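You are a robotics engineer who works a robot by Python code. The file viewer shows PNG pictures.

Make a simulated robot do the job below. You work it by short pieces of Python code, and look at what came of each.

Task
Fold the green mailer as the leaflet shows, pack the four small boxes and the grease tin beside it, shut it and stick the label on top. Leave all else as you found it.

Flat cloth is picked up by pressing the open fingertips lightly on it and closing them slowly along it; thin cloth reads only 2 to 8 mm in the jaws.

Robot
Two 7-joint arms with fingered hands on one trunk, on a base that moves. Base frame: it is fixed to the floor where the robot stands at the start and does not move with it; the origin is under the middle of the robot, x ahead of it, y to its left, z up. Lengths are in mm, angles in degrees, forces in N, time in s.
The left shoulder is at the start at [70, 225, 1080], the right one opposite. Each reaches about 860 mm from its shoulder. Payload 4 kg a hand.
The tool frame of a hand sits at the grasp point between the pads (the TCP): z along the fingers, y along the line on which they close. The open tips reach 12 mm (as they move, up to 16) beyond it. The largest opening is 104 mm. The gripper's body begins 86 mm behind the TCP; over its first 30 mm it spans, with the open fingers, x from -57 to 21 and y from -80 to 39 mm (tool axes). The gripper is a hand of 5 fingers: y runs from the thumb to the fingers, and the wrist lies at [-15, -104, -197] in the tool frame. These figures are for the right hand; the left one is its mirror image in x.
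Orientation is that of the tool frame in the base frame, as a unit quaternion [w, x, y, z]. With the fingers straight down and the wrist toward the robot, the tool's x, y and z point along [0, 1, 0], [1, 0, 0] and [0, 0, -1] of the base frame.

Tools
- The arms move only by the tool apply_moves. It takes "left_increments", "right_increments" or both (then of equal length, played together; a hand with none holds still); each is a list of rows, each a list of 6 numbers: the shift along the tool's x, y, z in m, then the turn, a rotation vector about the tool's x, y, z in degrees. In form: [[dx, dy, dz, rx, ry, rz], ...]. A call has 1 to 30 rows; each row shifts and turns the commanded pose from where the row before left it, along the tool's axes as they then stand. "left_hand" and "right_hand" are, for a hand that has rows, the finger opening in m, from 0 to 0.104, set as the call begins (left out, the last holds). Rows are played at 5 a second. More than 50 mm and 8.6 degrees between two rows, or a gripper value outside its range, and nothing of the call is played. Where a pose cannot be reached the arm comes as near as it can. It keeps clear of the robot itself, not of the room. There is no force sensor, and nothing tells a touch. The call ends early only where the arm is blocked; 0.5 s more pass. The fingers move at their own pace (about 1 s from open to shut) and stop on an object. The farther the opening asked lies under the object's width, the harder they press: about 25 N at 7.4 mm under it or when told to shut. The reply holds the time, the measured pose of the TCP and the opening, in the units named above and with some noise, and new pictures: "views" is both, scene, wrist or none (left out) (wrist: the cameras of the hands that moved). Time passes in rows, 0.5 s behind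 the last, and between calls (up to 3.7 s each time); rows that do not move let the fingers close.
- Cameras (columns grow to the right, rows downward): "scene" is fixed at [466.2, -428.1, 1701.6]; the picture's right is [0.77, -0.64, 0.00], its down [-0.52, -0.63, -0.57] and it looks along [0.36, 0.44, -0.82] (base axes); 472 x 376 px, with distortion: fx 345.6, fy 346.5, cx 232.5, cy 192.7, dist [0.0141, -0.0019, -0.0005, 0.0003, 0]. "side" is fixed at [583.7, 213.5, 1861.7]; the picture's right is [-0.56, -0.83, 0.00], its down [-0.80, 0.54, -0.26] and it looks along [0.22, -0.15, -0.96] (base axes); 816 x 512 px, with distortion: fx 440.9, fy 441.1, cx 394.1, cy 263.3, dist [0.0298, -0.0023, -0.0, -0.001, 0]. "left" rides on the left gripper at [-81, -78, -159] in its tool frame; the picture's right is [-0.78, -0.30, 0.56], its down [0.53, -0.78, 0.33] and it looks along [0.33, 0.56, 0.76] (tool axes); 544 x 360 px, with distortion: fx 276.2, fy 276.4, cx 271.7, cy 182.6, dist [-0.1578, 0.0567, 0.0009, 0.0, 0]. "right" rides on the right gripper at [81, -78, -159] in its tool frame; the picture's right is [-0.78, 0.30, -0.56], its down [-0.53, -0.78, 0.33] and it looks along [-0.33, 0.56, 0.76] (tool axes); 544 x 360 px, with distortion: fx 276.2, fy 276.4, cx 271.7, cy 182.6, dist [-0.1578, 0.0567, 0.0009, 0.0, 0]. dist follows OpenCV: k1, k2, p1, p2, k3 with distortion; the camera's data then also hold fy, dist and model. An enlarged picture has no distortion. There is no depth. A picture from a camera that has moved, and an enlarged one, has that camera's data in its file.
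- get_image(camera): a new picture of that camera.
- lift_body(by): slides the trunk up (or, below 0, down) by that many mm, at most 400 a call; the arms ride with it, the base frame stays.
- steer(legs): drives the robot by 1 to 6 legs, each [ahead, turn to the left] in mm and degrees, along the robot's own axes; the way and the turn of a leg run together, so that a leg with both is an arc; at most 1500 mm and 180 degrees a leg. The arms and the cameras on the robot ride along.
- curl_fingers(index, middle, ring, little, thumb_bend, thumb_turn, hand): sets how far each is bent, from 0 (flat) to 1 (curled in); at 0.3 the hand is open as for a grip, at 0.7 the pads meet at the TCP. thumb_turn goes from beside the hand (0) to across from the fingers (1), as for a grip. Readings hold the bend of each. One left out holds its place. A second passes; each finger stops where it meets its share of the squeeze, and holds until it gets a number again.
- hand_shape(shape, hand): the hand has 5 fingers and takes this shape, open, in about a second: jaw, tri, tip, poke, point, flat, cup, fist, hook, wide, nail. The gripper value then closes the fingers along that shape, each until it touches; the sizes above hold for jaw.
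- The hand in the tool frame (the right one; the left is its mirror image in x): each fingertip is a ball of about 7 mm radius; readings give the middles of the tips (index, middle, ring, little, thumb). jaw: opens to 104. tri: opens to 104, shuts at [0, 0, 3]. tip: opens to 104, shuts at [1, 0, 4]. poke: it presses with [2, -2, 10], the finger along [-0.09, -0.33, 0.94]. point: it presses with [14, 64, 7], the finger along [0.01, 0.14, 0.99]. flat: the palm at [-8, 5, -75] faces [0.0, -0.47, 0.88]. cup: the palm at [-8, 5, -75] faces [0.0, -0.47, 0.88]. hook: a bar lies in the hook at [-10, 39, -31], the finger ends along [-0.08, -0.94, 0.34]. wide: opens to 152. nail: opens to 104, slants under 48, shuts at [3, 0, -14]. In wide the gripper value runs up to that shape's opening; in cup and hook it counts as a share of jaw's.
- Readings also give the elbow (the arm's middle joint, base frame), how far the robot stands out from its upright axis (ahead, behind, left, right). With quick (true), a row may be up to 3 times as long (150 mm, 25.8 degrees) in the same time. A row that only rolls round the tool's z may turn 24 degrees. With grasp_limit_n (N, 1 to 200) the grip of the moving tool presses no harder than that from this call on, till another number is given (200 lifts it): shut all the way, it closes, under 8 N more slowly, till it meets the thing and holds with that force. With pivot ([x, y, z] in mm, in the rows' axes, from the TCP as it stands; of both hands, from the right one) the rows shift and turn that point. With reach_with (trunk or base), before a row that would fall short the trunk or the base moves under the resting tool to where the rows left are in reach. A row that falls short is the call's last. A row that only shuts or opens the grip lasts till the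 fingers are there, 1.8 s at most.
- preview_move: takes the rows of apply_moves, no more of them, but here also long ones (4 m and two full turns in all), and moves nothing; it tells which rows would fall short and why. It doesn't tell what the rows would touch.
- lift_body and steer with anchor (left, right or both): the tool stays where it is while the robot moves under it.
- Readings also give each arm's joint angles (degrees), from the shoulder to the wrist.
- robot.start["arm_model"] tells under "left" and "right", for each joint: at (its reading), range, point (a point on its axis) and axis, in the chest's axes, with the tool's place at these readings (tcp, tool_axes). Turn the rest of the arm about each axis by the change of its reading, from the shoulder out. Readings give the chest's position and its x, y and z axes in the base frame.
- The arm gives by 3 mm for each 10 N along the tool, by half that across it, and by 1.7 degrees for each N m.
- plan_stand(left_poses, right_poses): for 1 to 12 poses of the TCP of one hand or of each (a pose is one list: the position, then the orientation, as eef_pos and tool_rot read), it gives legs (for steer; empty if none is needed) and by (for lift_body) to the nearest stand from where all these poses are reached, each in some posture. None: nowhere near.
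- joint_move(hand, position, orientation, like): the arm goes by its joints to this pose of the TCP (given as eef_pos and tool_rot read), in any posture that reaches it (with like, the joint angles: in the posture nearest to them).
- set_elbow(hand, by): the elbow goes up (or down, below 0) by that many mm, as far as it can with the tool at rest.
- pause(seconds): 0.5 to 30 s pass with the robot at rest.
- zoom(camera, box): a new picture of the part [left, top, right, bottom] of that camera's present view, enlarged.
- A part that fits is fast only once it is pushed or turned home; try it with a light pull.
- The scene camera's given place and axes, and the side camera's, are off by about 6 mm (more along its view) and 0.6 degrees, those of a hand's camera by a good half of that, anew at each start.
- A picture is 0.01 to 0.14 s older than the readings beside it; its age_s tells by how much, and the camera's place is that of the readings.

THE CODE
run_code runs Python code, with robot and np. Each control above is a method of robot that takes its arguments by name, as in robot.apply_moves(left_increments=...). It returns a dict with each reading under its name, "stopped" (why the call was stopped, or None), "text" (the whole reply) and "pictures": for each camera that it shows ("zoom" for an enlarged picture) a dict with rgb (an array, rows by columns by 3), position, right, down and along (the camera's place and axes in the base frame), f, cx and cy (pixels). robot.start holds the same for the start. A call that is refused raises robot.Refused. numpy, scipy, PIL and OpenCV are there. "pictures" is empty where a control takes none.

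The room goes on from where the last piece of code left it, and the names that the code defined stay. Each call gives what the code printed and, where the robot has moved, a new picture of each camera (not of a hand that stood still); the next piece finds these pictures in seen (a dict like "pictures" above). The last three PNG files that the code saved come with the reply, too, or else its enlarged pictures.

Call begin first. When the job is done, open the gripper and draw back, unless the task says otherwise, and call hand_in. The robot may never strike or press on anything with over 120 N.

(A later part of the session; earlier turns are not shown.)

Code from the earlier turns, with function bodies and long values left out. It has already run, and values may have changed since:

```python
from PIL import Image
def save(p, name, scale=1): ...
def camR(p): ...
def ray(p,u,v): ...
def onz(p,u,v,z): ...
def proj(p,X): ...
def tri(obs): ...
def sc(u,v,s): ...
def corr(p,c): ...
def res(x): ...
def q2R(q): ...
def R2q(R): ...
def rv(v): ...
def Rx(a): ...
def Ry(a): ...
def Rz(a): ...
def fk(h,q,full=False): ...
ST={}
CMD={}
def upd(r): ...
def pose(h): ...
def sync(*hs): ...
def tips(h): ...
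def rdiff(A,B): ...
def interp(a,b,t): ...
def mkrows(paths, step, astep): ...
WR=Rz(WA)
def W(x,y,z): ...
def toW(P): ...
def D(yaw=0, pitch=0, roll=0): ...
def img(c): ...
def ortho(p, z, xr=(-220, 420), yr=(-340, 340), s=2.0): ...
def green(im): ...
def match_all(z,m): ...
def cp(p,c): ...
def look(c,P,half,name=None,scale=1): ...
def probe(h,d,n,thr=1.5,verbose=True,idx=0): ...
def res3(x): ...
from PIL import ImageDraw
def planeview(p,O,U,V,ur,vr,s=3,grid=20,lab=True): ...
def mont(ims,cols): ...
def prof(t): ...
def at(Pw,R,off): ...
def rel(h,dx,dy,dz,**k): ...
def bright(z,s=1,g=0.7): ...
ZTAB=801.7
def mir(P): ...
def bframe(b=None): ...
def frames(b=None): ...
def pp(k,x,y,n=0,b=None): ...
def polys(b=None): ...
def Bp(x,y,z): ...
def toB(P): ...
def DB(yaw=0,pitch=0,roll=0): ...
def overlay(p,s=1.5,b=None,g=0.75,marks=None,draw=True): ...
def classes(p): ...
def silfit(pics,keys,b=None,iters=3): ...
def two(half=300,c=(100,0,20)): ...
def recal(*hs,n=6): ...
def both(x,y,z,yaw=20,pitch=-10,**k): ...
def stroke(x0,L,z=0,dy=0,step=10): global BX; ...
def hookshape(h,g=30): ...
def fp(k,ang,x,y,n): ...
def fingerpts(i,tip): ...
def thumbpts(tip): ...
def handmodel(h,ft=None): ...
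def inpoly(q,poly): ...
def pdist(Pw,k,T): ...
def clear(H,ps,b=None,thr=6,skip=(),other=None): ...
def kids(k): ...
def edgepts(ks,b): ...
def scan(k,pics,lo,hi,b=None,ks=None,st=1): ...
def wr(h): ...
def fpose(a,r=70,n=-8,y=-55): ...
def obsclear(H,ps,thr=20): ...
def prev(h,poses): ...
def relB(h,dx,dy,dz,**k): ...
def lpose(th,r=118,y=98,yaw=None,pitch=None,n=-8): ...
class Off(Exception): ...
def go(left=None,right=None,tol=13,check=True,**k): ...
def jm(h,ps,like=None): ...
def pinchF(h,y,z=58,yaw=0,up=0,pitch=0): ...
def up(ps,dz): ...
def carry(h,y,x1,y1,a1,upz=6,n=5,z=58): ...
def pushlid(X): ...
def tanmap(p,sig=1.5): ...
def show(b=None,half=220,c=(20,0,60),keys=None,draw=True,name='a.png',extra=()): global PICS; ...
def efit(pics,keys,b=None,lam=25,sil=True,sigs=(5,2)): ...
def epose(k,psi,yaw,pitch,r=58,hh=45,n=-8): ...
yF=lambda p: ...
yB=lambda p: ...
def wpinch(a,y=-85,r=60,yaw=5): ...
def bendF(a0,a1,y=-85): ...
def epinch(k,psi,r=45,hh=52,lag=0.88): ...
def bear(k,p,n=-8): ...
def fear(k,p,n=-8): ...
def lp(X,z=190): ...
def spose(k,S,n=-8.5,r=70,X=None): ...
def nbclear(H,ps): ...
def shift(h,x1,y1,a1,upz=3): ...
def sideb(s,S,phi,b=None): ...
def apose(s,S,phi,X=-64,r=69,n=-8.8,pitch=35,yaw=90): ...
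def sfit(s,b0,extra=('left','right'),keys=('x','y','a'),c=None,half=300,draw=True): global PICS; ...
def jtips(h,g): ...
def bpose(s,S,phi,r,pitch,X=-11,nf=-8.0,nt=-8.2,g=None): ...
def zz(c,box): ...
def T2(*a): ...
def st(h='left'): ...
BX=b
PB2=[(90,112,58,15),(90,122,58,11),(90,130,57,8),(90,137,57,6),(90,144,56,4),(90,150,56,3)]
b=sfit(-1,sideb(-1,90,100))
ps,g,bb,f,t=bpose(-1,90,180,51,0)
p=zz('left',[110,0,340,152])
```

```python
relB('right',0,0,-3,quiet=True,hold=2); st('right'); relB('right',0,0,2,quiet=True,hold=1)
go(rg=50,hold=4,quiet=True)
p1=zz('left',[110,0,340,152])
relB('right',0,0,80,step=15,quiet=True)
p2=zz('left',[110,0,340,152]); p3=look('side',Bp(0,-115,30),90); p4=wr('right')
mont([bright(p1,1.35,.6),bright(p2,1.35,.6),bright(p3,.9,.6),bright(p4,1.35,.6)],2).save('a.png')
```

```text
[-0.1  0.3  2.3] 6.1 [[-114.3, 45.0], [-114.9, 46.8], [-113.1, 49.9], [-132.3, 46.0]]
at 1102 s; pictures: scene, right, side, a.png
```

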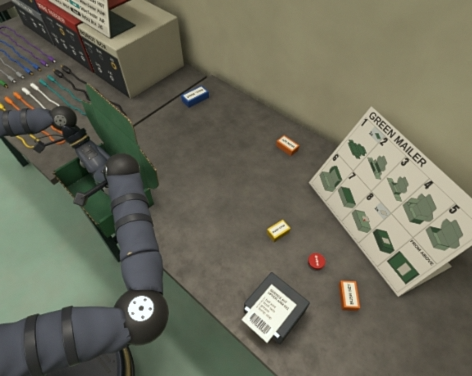

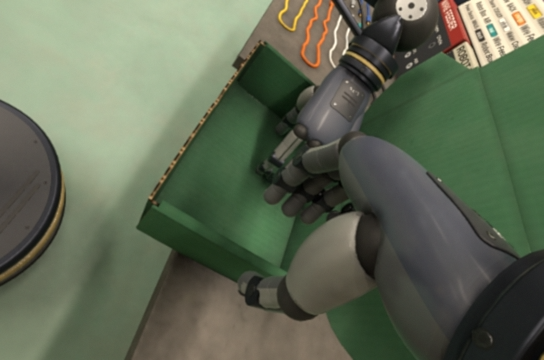

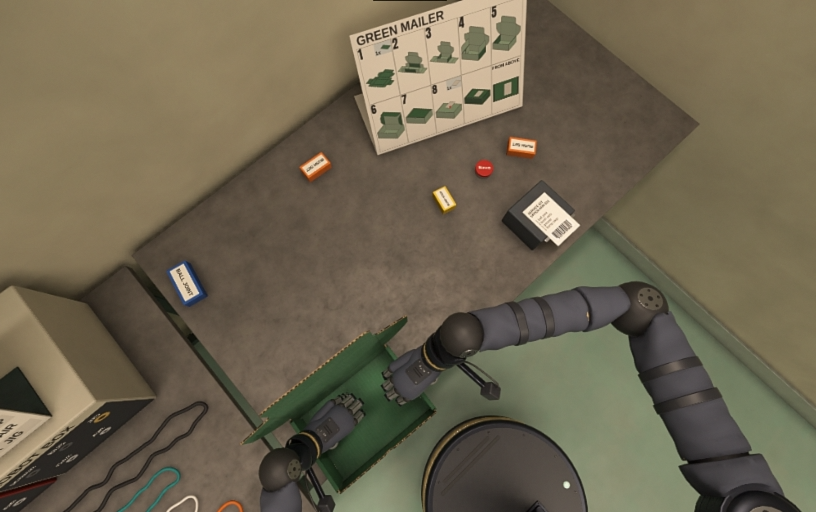

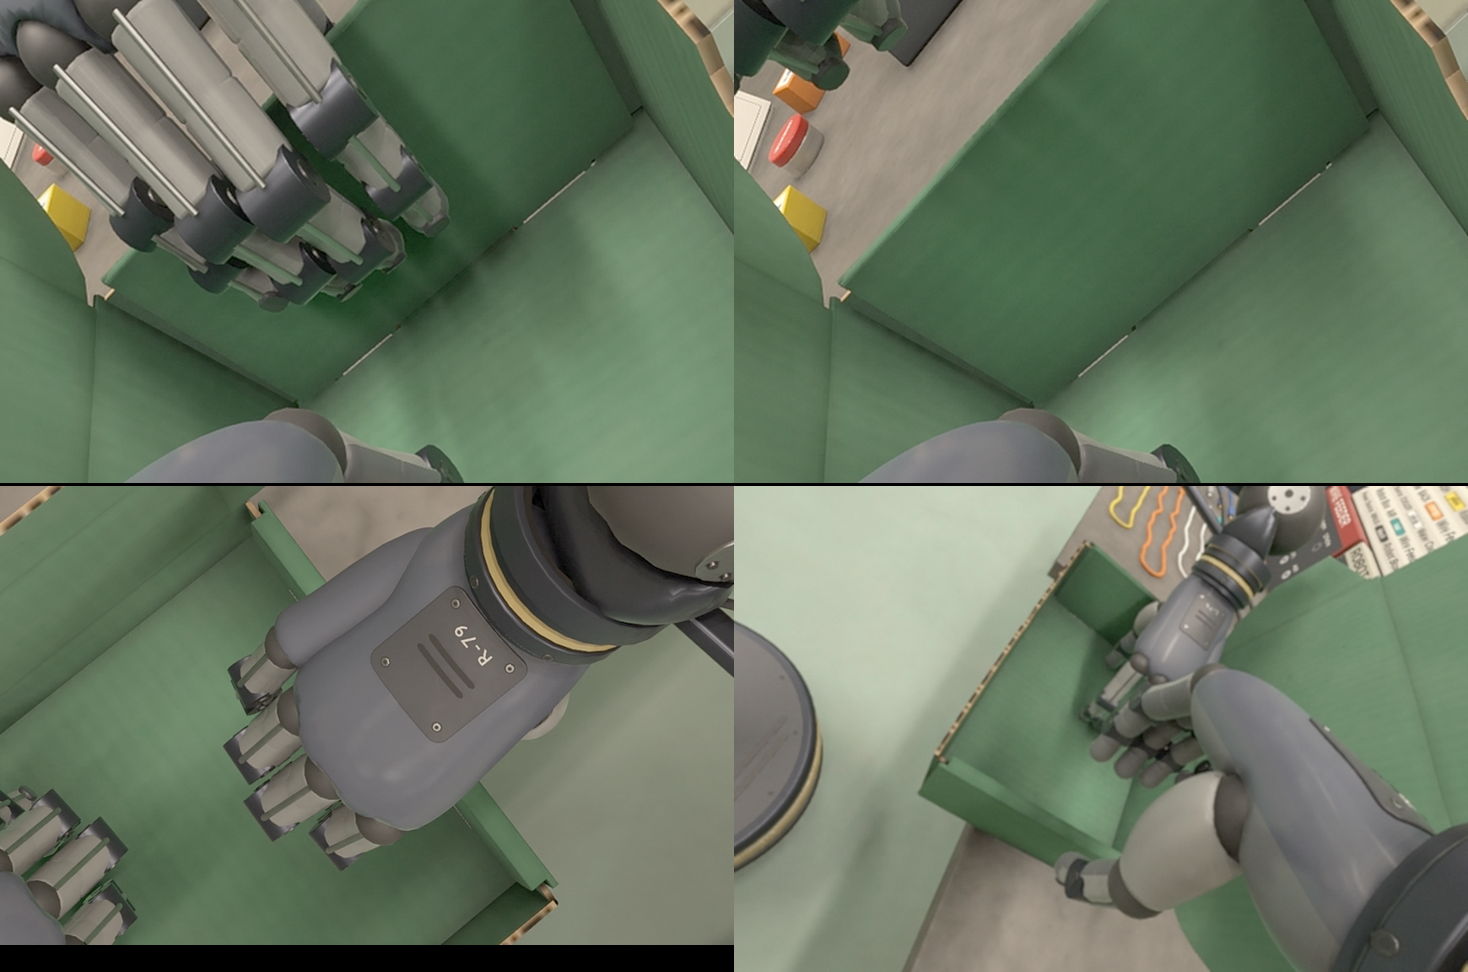

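```python
BX.update(SR=90,PR=90,IR=90,eFR=90,eBR=90)
rel('left',0,0,30,quiet=True); go(left=up(CMD['left'],90),quiet=True)
p1=robot.zoom(camera='side',box=[365,80,475,150])['pictures']['zoom']
p2=robot.zoom(camera='side',box=[440,5,550,75])['pictures']['zoom']
p3=robot.zoom(camera='scene',box=[305,150,385,214])['pictures']['zoom']
p4=robot.zoom(camera='side',box=[425,60,535,130])['pictures']['zoom']
mont([bright(p1,1,.9),bright(p2,1,.9),bright(p3,1.35,.9),bright(p4,1,.9)],2).save('a.png')
print({k:v for k,v in ST.items() if 'chest' in k or 'stand' in k or 'base' in k})
print(robot.start['arm_model']['left'])
```

```text
{'stands out': [613.0, 270.0, 516.0, 452.0], 'chest position': [48.9, 131.9, 1171.5], 'chest axes': [[0.991, 0.1336, -0.0003], [-0.1336, 0.991, -0.0002], [0.0003, 0.0002, 1.0]]}
{'at': [26.97, 55.41, 8.96, 118.83, 58.28, -103.26, 19.17], 'range': [[-66.0, 170.0], [-23.0, 147.0], [-147.0, 147.0], [2.0, 144.0], [-164.0, 164.0], [-115.0, 115.0], [-172.0, 172.0]], 'point': [[69.8, 154.9, 0.1], [69.8, 224.9, 0.1], [95.3, 306.4, -50.0], [171.3, 498.3, -155.6], [242.8, 481.9, -85.9], [368.5, 414.5, 69.4], [401.6, 414.5, 25.4]], 'axis': [[0.0, -1.0, -0.0001], [0.8911, -0.0001, 0.4537], [-0.2576, -0.8233, 0.5058], [0.5077, -0.5607, -0.6541], [-0.596, 0.3196, -0.7366], [-0.2622, -0.9445, -0.1977], [-0.602, 0.0, 0.7985]], 'slides': [False, False, False, False, False, False, False], 'tcp': [473.0, 399.5, -127.9], 'tool_axes': [[0.0, 1.0, 0.0001], [1.0, 0.0, 0.0002], [0.0002, 0.0001, -1.0]]}
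at 1104 s; pictures: scene, left, side, a.png
```

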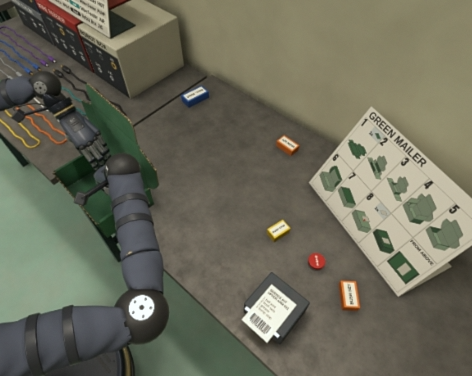

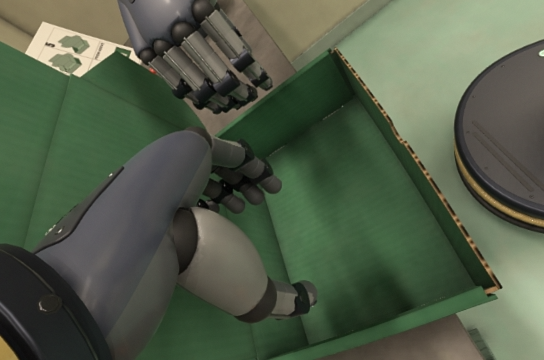

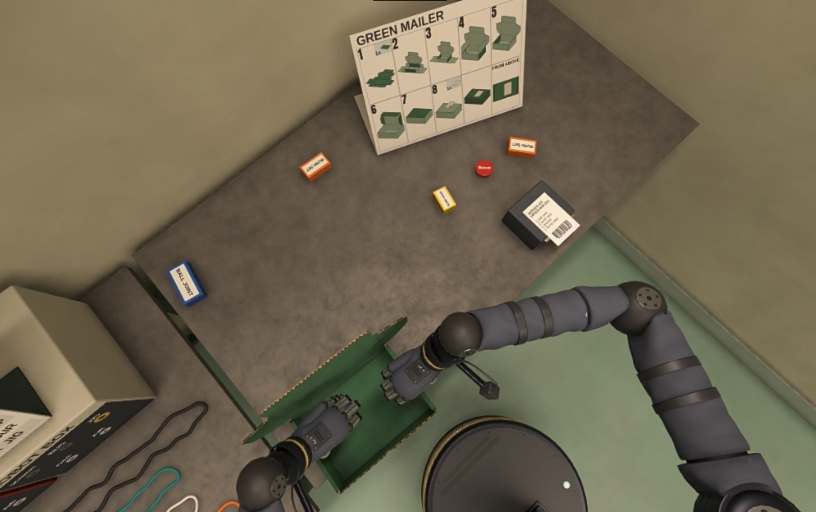

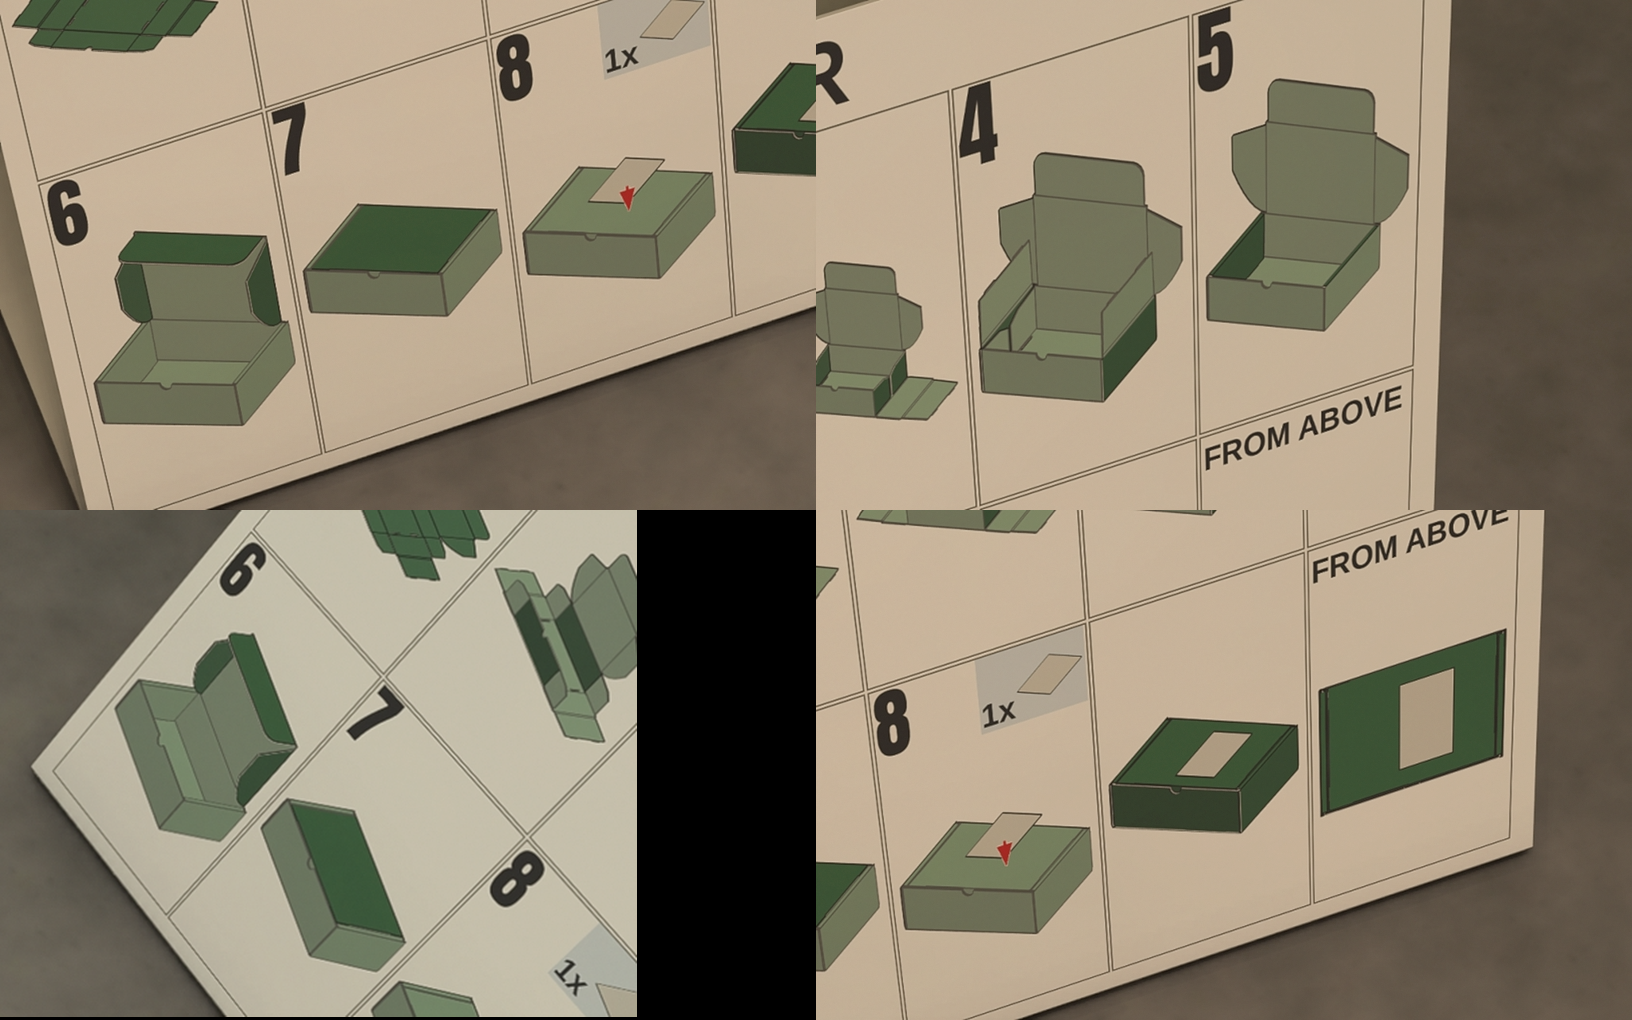

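```python
b=show(BX,half=330,c=(20,0,40),keys=['x','y','a','F','B','lid'],extra=['left','right']); BX=b
pl=(Bp(-8,123.3,55),DB(-90)); pr=(Bp(-8,-123.3,55),DB(90))
go(left=up(pl,70),right=up(pr,70),lg=40,rg=40,quiet=True); go(left=pl,right=pr,step=12,quiet=True); go(lg=0,rg=0,lim=15,hold=5,quiet=True); st('left'); st('right')
def shift2(x1,y1,a1,upz=2):
    c0=Bp(0,0,0); dA=Rz(a1-BX['a']); c1=W(x1,y1,803); T={h:(c1+dA@(CMD[h][0]-c0)+[0,0,upz],dA@CMD[h][1]) for h in('left','right')}
    go(**{h:up(CMD[h],upz) for h in T},quiet=True); go(**T,step=8,astep=2); go(**{h:up(CMD[h],-upz) for h in T},quiet=True); BX.update(x=x1,y=y1,a=a1)
shift2(-25,-5,0)
go(lg=40,rg=40,lim=200,hold=4,quiet=True)
go(left=up(CMD['left'],70),right=up(CMD['right'],70),quiet=True)
go(left=(W(-260,270,1020),D(-70,15)),right=(W(-260,-280,1020),D(70,15)))
b=show(BX,half=330,c=(20,0,40),keys=['x','y','a','F','B','lid'],extra=['left','right']); BX=b
```

```text
{'x': -136.7, 'y': 99.4, 'a': -4.3, 'F': 92.0, 'B': 81.8, 'lid': 4.0}
[-0.1 -0.1  0.1] 5.5 [[115.6, 51.6], [116.5, 52.9], [114.7, 54.9], [135.7, 52.0]]
[-1.1 -0.4  0.7] 5.3 [[-115.4, 51.7], [-116.1, 51.8], [-114.3, 55.8], [-134.2, 52.5]]
left pos [651.9 342.7 861.3] err [-0.2 -0.5  1.3] rot [ 0.3 -0.3  0.1] q [68, 26, -67, 56, 101, -75, -68] gap 5.3
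right pos [686.2  98.8 862.7] err [-1.9 -0.5  2.7] rot [-0.2  0.1 -0.1] q [71, 26, -73, 56, 106, -72, -69] gap 4.8
left pos [ 402.8  459.3 1019.8] err [-2.5 -0.8 -0.2] rot [ 0.2 -0.  -0.3] q [51, 94, -50, 121, 132, -53, -54] gap 40.2
right pos [ 485.3  -84.3 1022.9] err [-0.4 -0.3  2.9] rot [ 0.1 -0.4  0.3] q [62, 91, -59, 120, 130, -55, -53] gap 38.6
{'x': -18.9, 'y': -4.8, 'a': -0.2, 'F': 88.5, 'B': 86.3, 'lid': -0.8}
at 1123 s; pictures: scene, right, left, side, a.png
```

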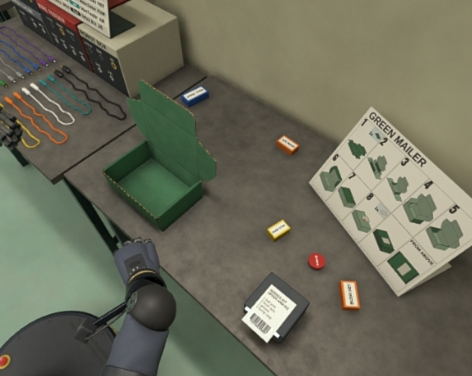

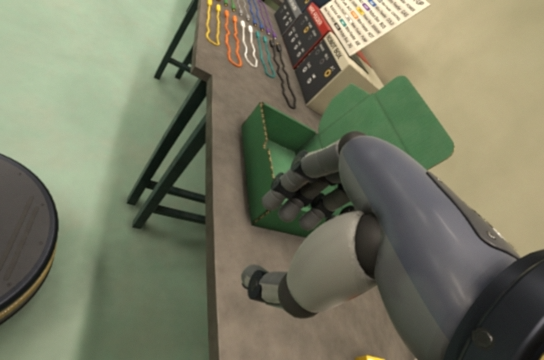

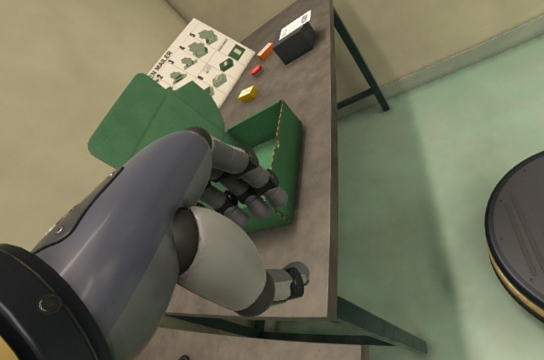

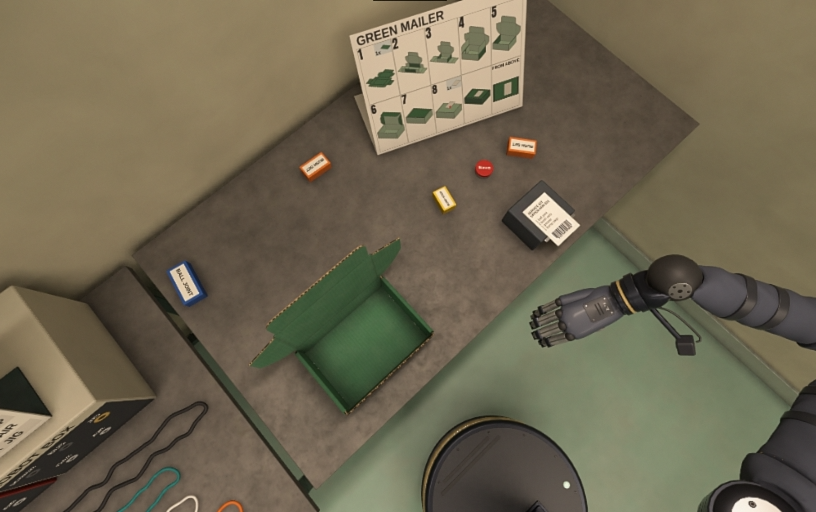

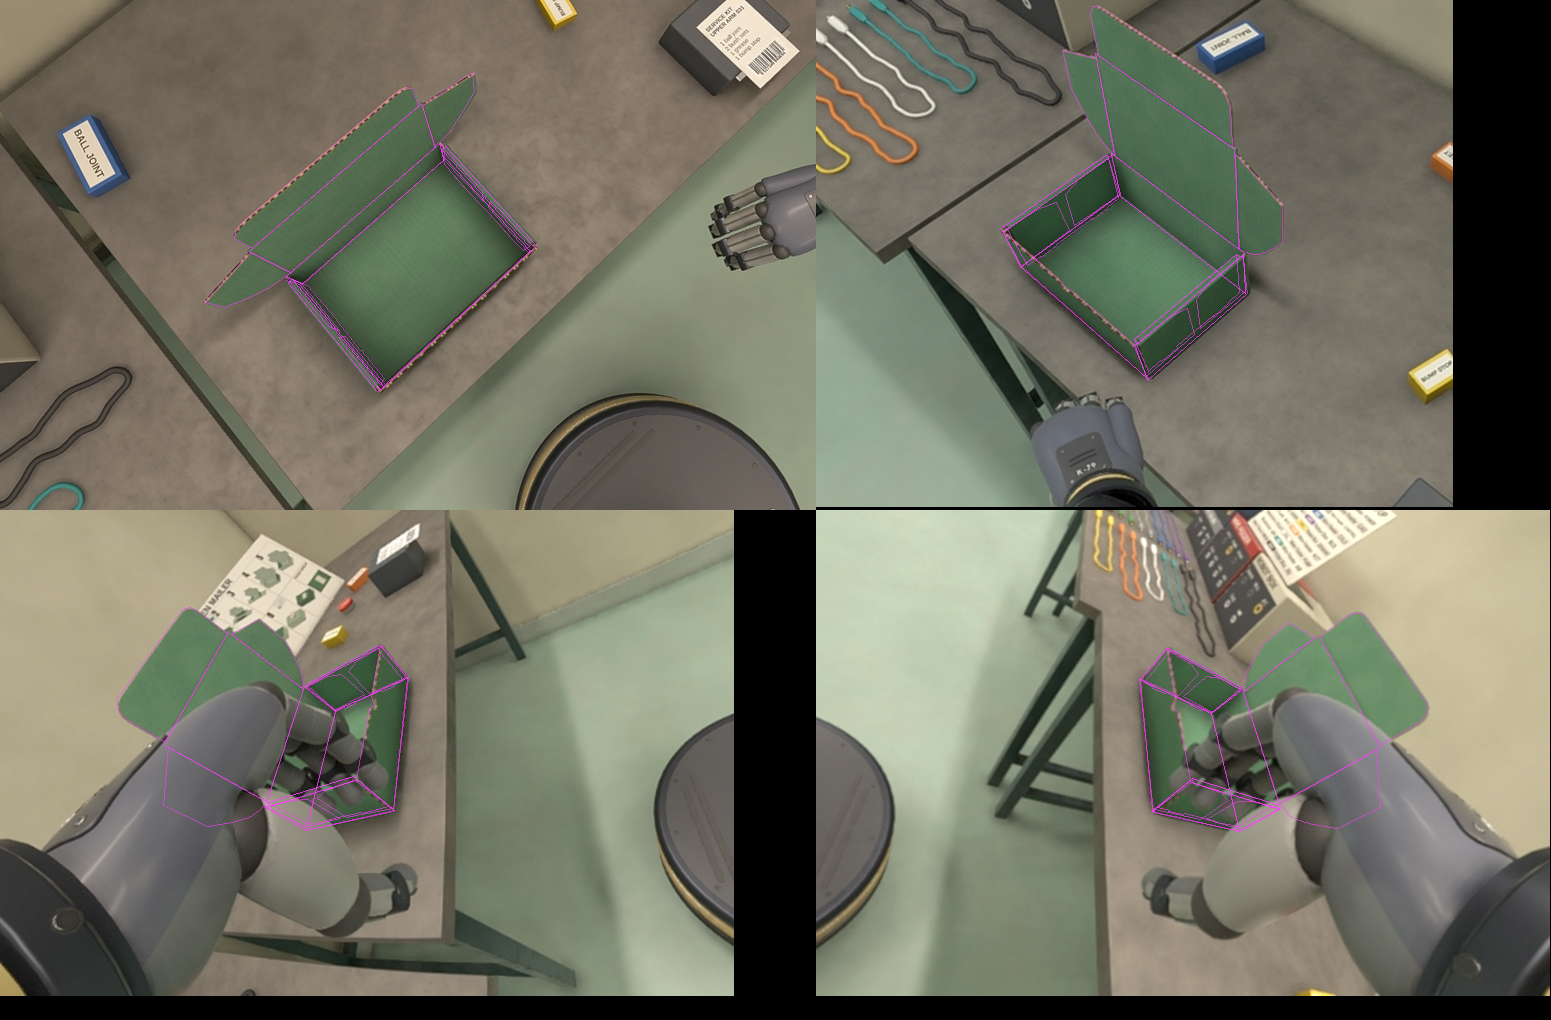

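```python
IT={'ball':(392,220),'bush1':(423,-212),'yellow':(130,-398),'tin':(120,-530),'bush2':(100,-652)}
IP={}
for k,(x,y) in IT.items():
    IP[k]=[look('side',W(x,y,820),65),look('scene',W(x,y,820),65)]
def crop(p,s=0.9):
    im=bright(p,s*512/p['rgb'].shape[0],.8); w=im.height; return im.crop(((im.width-w)//2,0,(im.width+w)//2,w))
mont([crop(IP[k][j],.62) for j in(0,1) for k in IT],5).save('a.png')
```

```text
at 1123 s; pictures: a.png
```

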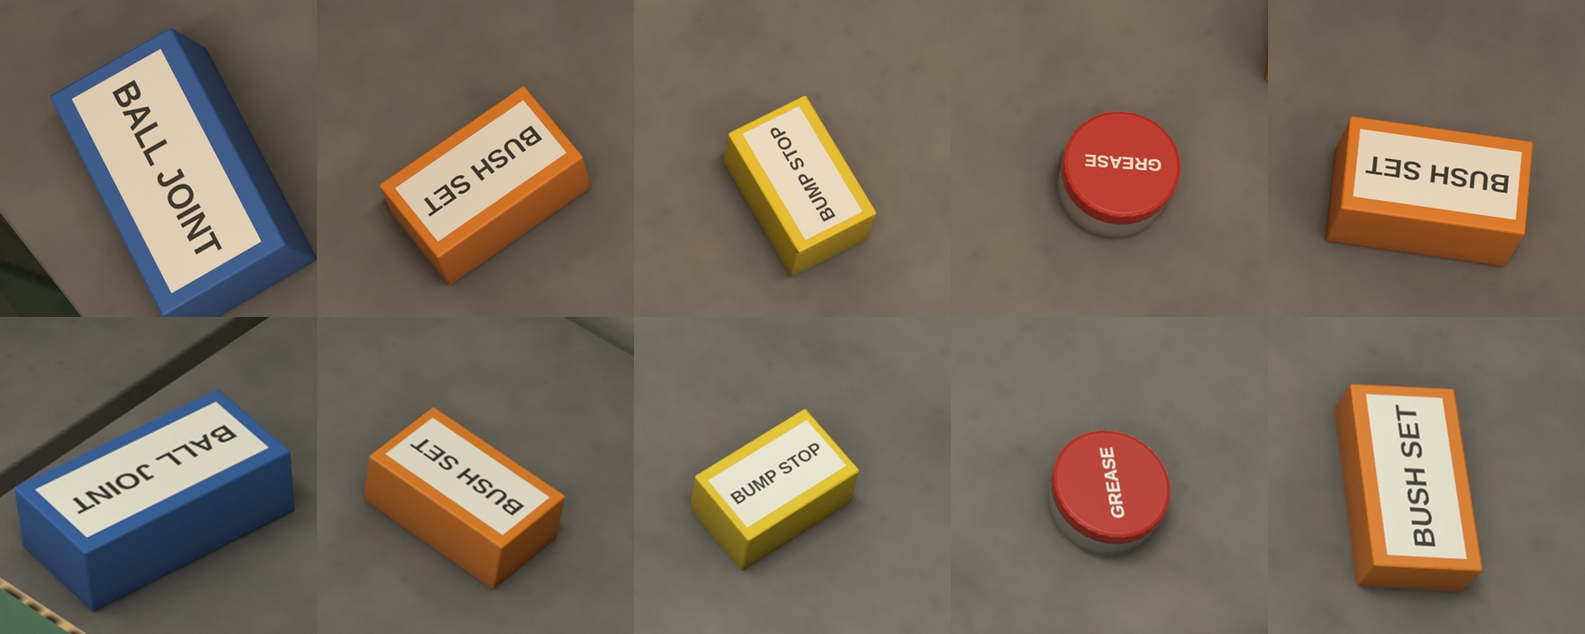

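```python
from scipy.optimize import least_squares
CL={'ball':([(51,97),(171,29),(283,246),(162,315)],[(15,172),(218,73),(290,134),(86,237)]),
'bush1':([(63,186),(207,86),(266,157),(126,257)],[(53,140),(116,90),(248,179),(183,230)]),
'yellow':([(94,133),(172,96),(243,212),(165,252)],[(61,161),(171,92),(225,153),(113,223)]),
'bush2':([(82,117),(265,142),(258,233),(73,208)],[(82,67),(186,73),(213,253),(106,249)])}
def un(p,uv):
    s=.62*512/p['rgb'].shape[0]; w=int(p['rgb'].shape[1]*s); h=int(p['rgb'].shape[0]*s); uv=np.array(uv,float)+[(w-h)//2,0]; return (uv+.5)/s-.5
def top(v):
    x,y,a,L,Wd,h=v; c,s=np.cos(np.radians(a)),np.sin(np.radians(a))
    return np.array([W(x+c*i*L/2-s*j*Wd/2,y+s*i*L/2+c*j*Wd/2,ZTAB+h) for i,j in((1,1),(1,-1),(-1,-1),(-1,1))])
ITM={}
for k,cl in CL.items():
    U=[un(p,c) for p,c in zip(IP[k],cl)]
    P=np.array([toW(onz(IP[k][0],u,v,ZTAB+35)) for u,v in U[0]])[:,:2]; e=[P[1]-P[0],P[2]-P[1]]; e.sort(key=lambda z:-np.linalg.norm(z))
    v0=[*P.mean(0),np.degrees(np.arctan(e[0][1]/e[0][0])),np.linalg.norm(e[0]),np.linalg.norm(e[1]),35]
    def res(v):
        o=[]
        for p,u in zip(IP[k],U):
            q=proj(p,top(v)); o+=[(q[np.linalg.norm(q-a,axis=1).argmin()]-a) for a in u]
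        return np.ravel(o)
    r=least_squares(res,v0); ITM[k]=r.x; print(k,r.x.round(1),np.abs(r.fun).max().round(1))
X,e=tri([(IP['tin'][0],*un(IP['tin'][0],(170,163))),(IP['tin'][1],*un(IP['tin'][1],(160,168)))]); print('tin',toW(X),X[2]-ZTAB,e)
a=onz(IP['tin'][0],*un(IP['tin'][0],(111,166)),X[2]); c=onz(IP['tin'][0],*un(IP['tin'][0],(229,166)),X[2]); print(np.linalg.norm(a-c))
ITM['tin']=np.array([*toW(X)[:2],0,48,48,X[2]-ZTAB])
```

```text
ball [384.5 218.8 -10.1  96.9  48.8  26.6] 3.2
bush1 [ 415.2 -209.5   86.6   68.6   39.6   25.3] 2.8
yellow [ 123.2 -392.3  -14.3   57.3   35.3   26.9] 1.5
bush2 [  93.8 -646.5   38.8   69.6   39.1   25.2] 1.6
tin [ 116.9 -530.1  821.1] 19.393232293744404 [0.5034602069052745, 0.503460206905675]
46.34071825320259
at 1123 s; pictures: none, as the robot has not moved
```

```python
tg=(W(-260,200,1000),D(-110,35))
print(prev('left',[tg]))
go(left=tg)
p=wr('left'); 
mk=[W(x,-5,z) for x in(-663,-563,-463,-393) for z in (300,800,1000,1172)]
overlay(p,2,BX,marks=mk,draw=False).save('a.png')
```

```text
every row is in reach
left fingertips at the last pose, as now bent (base frame): [[405.0, 368.0, 1013.0], [421.0, 365.0, 1013.0], [437.0, 364.0, 1016.0], [453.0, 366.0, 1029.0], [419.0, 412.0, 982.0]]
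left pos [ 415.6  390.  1000. ] err [ 0.  -0.9  0. ] rot [-0.1 -0.  -0.2] q [53, 66, -55, 99, 148, -82, -85] gap 40.2
at 1125 s; pictures: scene, left, side, a.png
```

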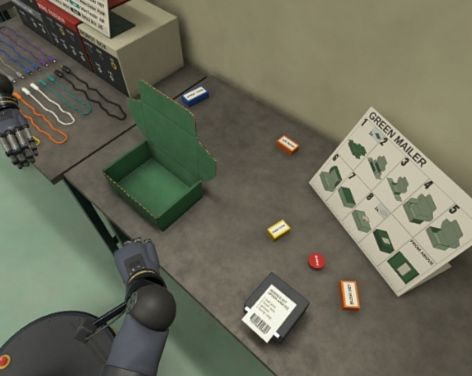

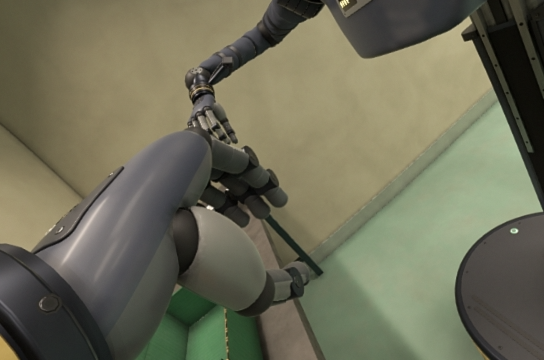

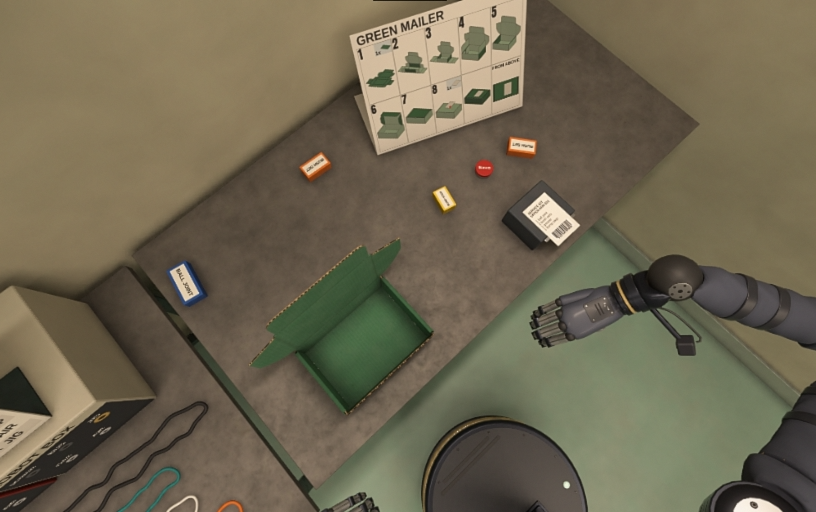

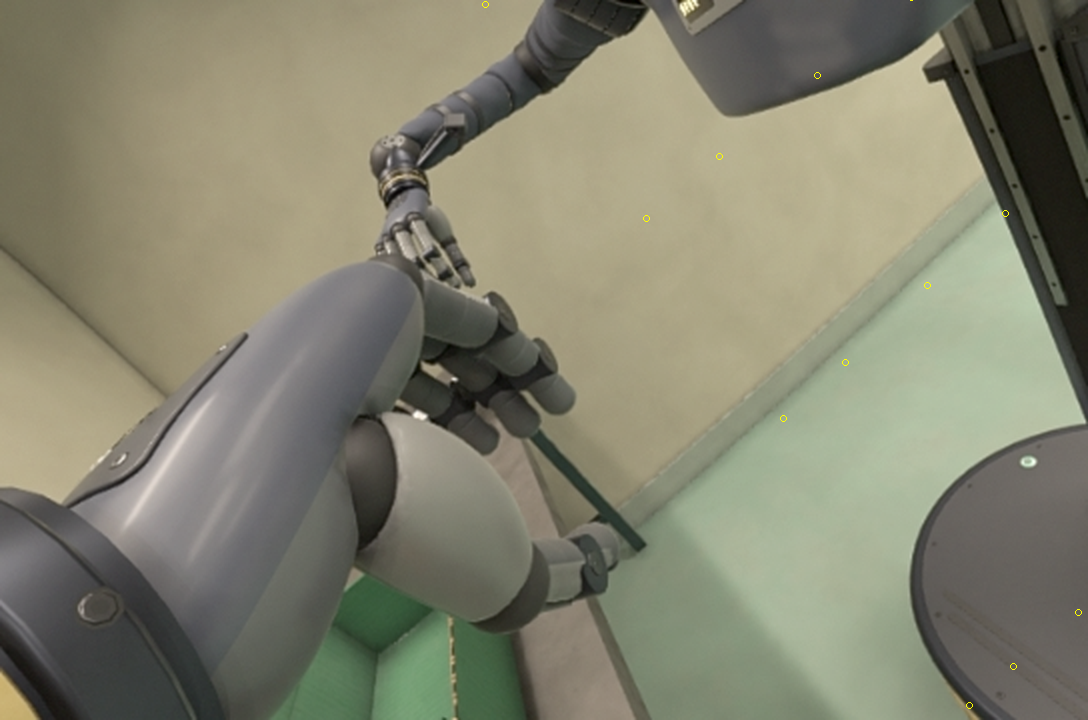

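```python
go(left=(W(-300,330,1050),D(-45,15)),right=(W(-300,-330,1050),D(45,15)))
def chest():
    c=toW(np.array(ST['chest position'])); ax=WR.T@np.array(ST['chest axes'][0]); return np.r_[c,np.degrees(np.arctan2(ax[1],ax[0]))].round(1)
def drive(legs):
    r=upd(robot.steer(legs=legs)); print(r['stopped'],chest()); sync(); recal()
print(chest())
drive([[205,0]])
Image.new('RGB',(8,8)).save('a.png')
```

```text
left pos [ 356.1  513.7 1050.5] err [-0.9  0.1  0.5] rot [-0.2  0.1 -0.1] q [50, 120, -55, 132, 144, -36, -54] gap 40.2
right pos [ 449.9 -138.2 1051.7] err [-3.5  1.1  1.7] rot [ 0.1 -0.2  0.4] q [65, 113, -62, 133, 129, -41, -38] gap 38.6
[-660.1   -4.4 1171.9   -0.7]
None [-461.6   -6.7 1172.3   -0.8]
recal left [ 1.2 -0.4  0.1  0.  -0.1 -0. ]
recal right [ 2.4  1.8 -0.2  0.   0.  -0.1]
at 1135 s; pictures: scene, right, left, side, a.png
```

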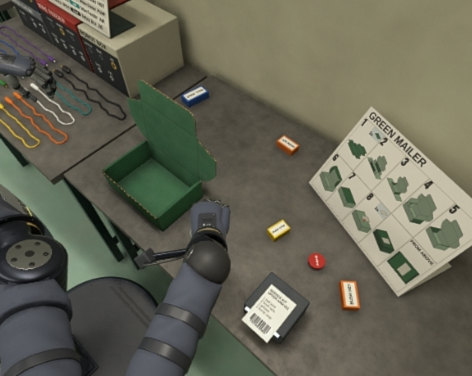

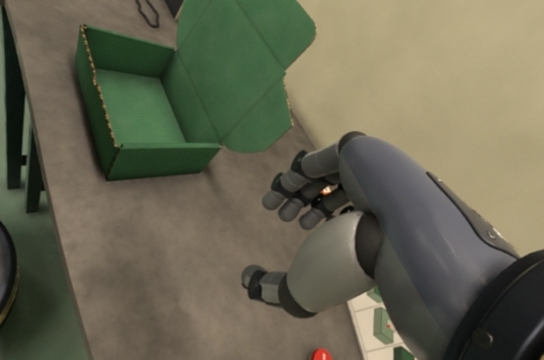

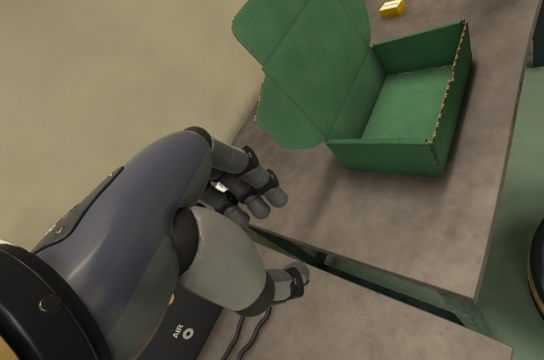

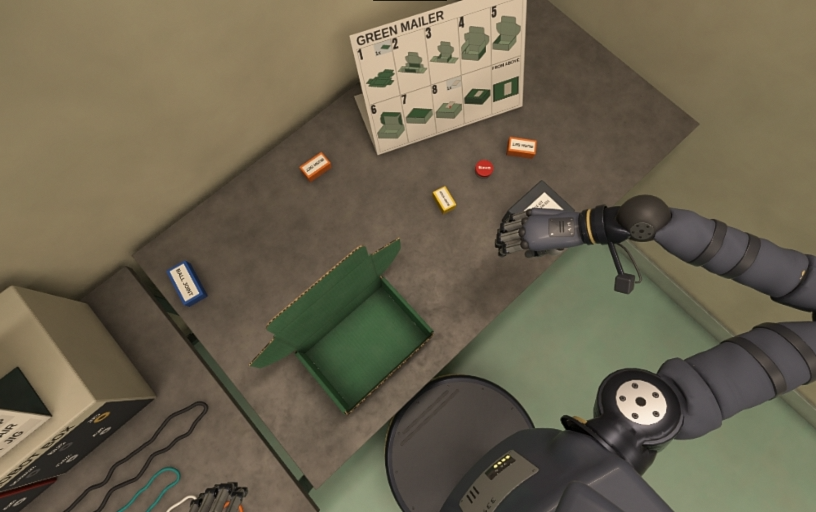

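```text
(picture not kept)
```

```python
def gpose(k,yaw,pitch=0,roll=0,dx=-5,z=16.5):
    v=ITM[k]; R=D(yaw,pitch,roll); return at(W(v[0],v[1],ZTAB+z-3.5),R,[dx,0,3.5])
def ppose(x,y,yaw,pitch=0,roll=0,dx=-5,z=16.5):
    return at(Bp(x,y,z-3.5+0.2),DB(yaw,pitch,roll),[dx,0,3.5])
for k,yaw,pl,w in [('bush2',-51.2,(36,-57,0),39),('tin',0,(38,5,0),46),('yellow',75.7,(-20,6,90),35)]:
    g=gpose(k,yaw); p=ppose(*pl); H=handmodel('right',jtips('right',w+10))
    print(k,prev('right',[up(g,120),g,up(g,150),up(p,150),p]).split('\n')[0],'|',clear(H,p,BX,thr=12,skip=('base',)),'|',clear(H,up(p,70),BX,thr=12),'|',obsclear(H,g,30))
g=gpose('bush2',-51.2)
go(right=[up(g,170),up(g,70)],rg=72)
def drawit(p,ks,s=1.5,marks=None):
    im=overlay(p,s,BX,marks=marks,draw=False); d=ImageDraw.Draw(im,'RGBA')
    for k in ks:
        P=top(ITM[k])
        if k=='tin': P=np.array([W(ITM[k][0]+23.2*np.cos(t),ITM[k][1]+23.2*np.sin(t),ZTAB+ITM[k][5]) for t in np.linspace(0,6.283,24)])
        if ((P-p['position'])@p['along']).min()<10: continue
        uv=(proj(p,P)+.5)*s-.5; d.line([tuple(a) for a in uv]+[tuple(uv[0])],fill=(0,255,255,220),width=1)
    return im
drawit(wr('right'),['bush2','tin','yellow'],2).save('a.png')
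```

```text
bush2 every row is in reach | mid1/B:-9 mid2/B:-9 ring1/B:-6 ring2/B:-6 idx1/B:-3 idx2/B:-3 | mid1/lid:-7 mid2/lid:-7 ring1/lid:-1 ring2/lid:-1 mid3/lid:2 idx1/lid:2 | th2/bush2:-9
tin every row is in reach | ring1/B:-9 ring2/B:-9 mid1/B:-8 mid2/B:-8 mid3/B:-8 idx1/B:-7 | mid2/lid:-8 mid1/lid:-8 ring1/lid:-4 ring2/lid:-4 mid3/lid:-4 idx1/lid:-2 | idx3/tin:-3
yellow every row is in reach | idx3/table:7 mid3/table:7 th3/table:8 ring3/table:11 |  | th2/yellow:-9
right pos [ 893.6 -394.2  888.2] err [ 1. -3.  0.] rot [0.  0.  0.2] q [42, 65, -34, 71, 41, -69, 51] gap 72.6
at 1140 s; pictures: scene, right, side, a.png
```

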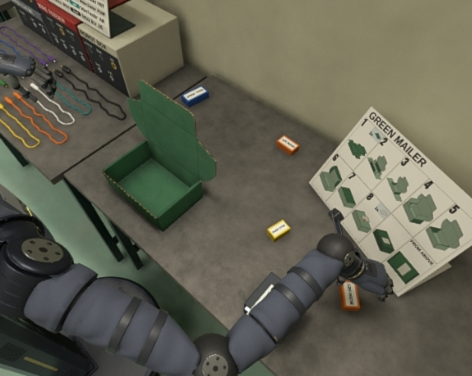

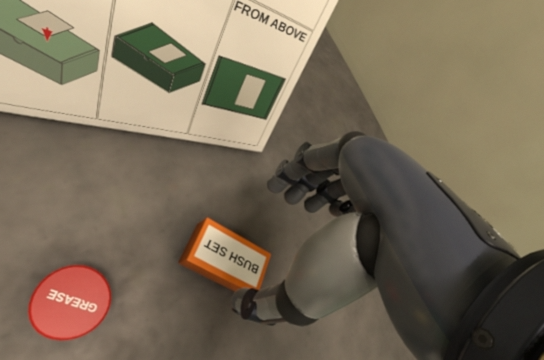

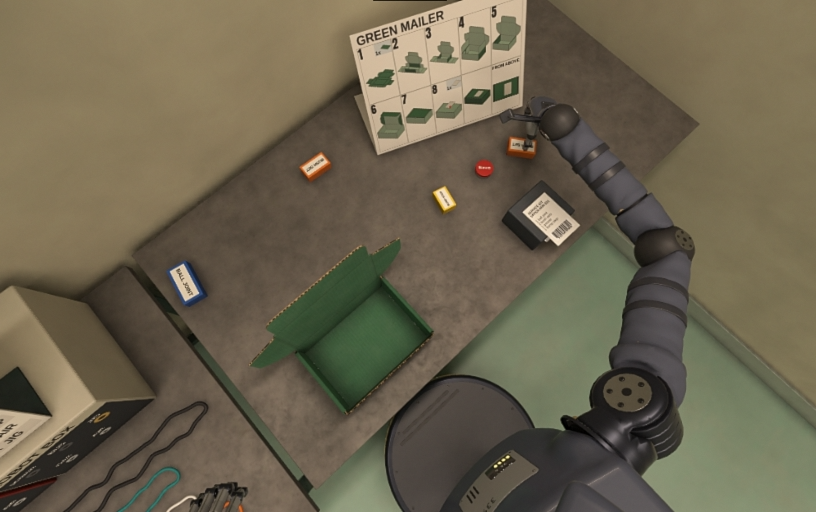

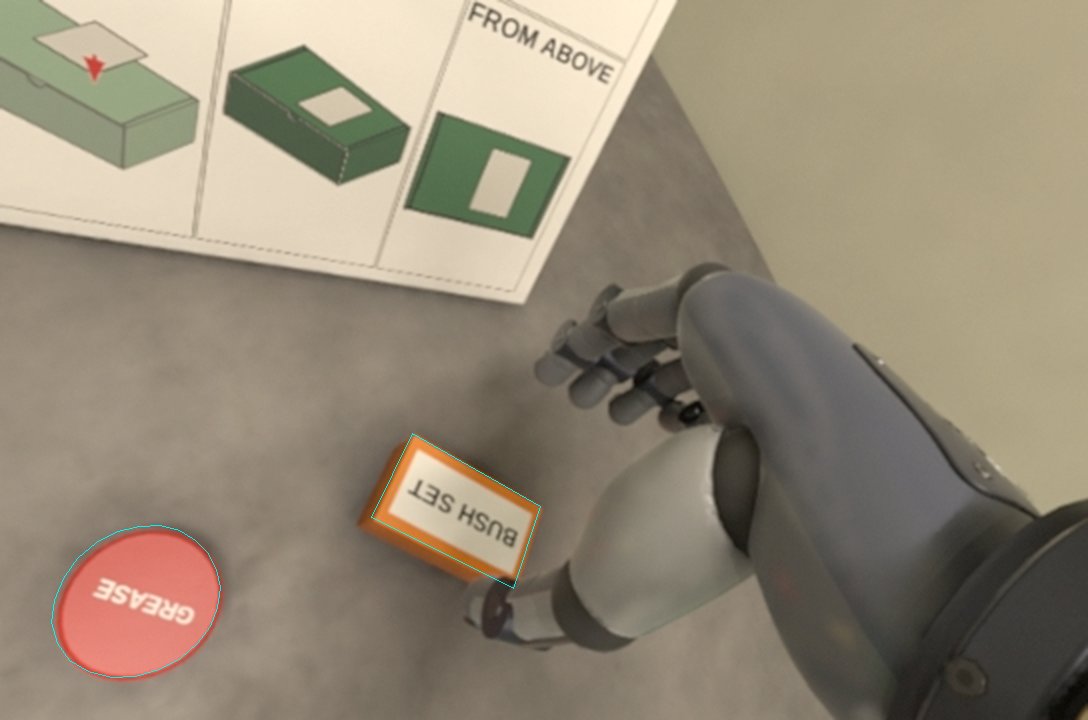

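```python
go(right=g,step=10,quiet=True); go(rg=0,lim=10,hold=5); print(ST['right_fingertips'])
go(right=up(g,30),step=8,quiet=True); go(right=up(g,170),quiet=True); print(ST['right_finger_gap'])
H=handmodel('right',jtips('right',52))
for x in (10,14,18): print(x,clear(H,ppose(x,-55,0),BX,thr=8,skip=('base',)),'|',clear(H,up(ppose(x,-55,0),80),BX,thr=8))
Image.new('RGB',(8,8)).save('a.png')
```

```text
right pos [ 893.7 -391.6  817.3] err [ 1.1 -0.4 -0.9] rot [0.  0.  0.2] q [38, 62, -37, 66, 38, -60, 54] gap 32.7
[[5.9, 20.6, 5.4], [-10.9, 20.5, 3.7], [-28.2, 19.8, 0.3], [-41.4, 43.2, -12.8], [0.8, -29.8, 2.5]]
32.9
10 idx3/table:7 mid3/table:7 th3/table:8 | 
14 idx3/table:7 mid3/table:7 th3/table:8 | 
18 mid1/B:6 mid2/B:6 idx3/table:7 mid3/table:7 th3/table:8 |
at 1147 s; pictures: scene, right, side, a.png
```

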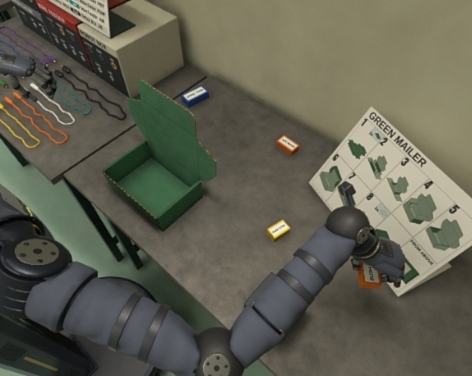

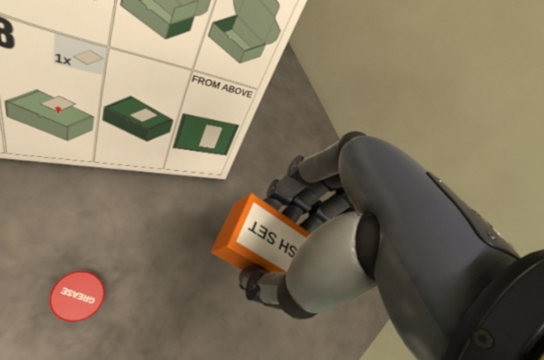

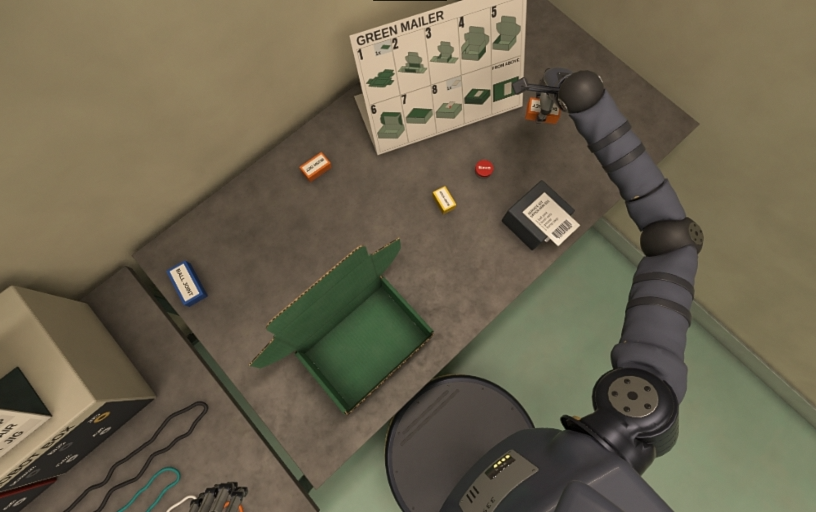

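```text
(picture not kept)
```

```python
p=ppose(17,-55,0)
go(right=[(W(-25,-380,990),D(0)),up(ppose(-5,-55,0),150),up(p,110)])
go(right=up(p,15),step=12,quiet=True); go(right=p,step=5); go(rg=50,lim=200,hold=3,quiet=True)
go(right=up(p,35),step=10,quiet=True)
pics=[look('side',Bp(0,0,20),170),wr('right')]
mont([overlay(pics[0],1,BX),overlay(pics[1],1.35,BX)],2).save('a.png')
```

```text
right pos [706.2 175.4 926.9] err [-1.8 -1.  -2.8] rot [ 0.2  0.1 -0.2] q [71, 28, -80, 125, 39, -100, 86] gap 33.6
right pos [706.6 176.5 819.5] err [-1.4  0.1 -0.2] rot [ 0.1  0.2 -0.1] q [61, 29, -90, 118, 24, -88, 89] gap 33.6
at 1159 s; pictures: scene, right, side, a.png
```

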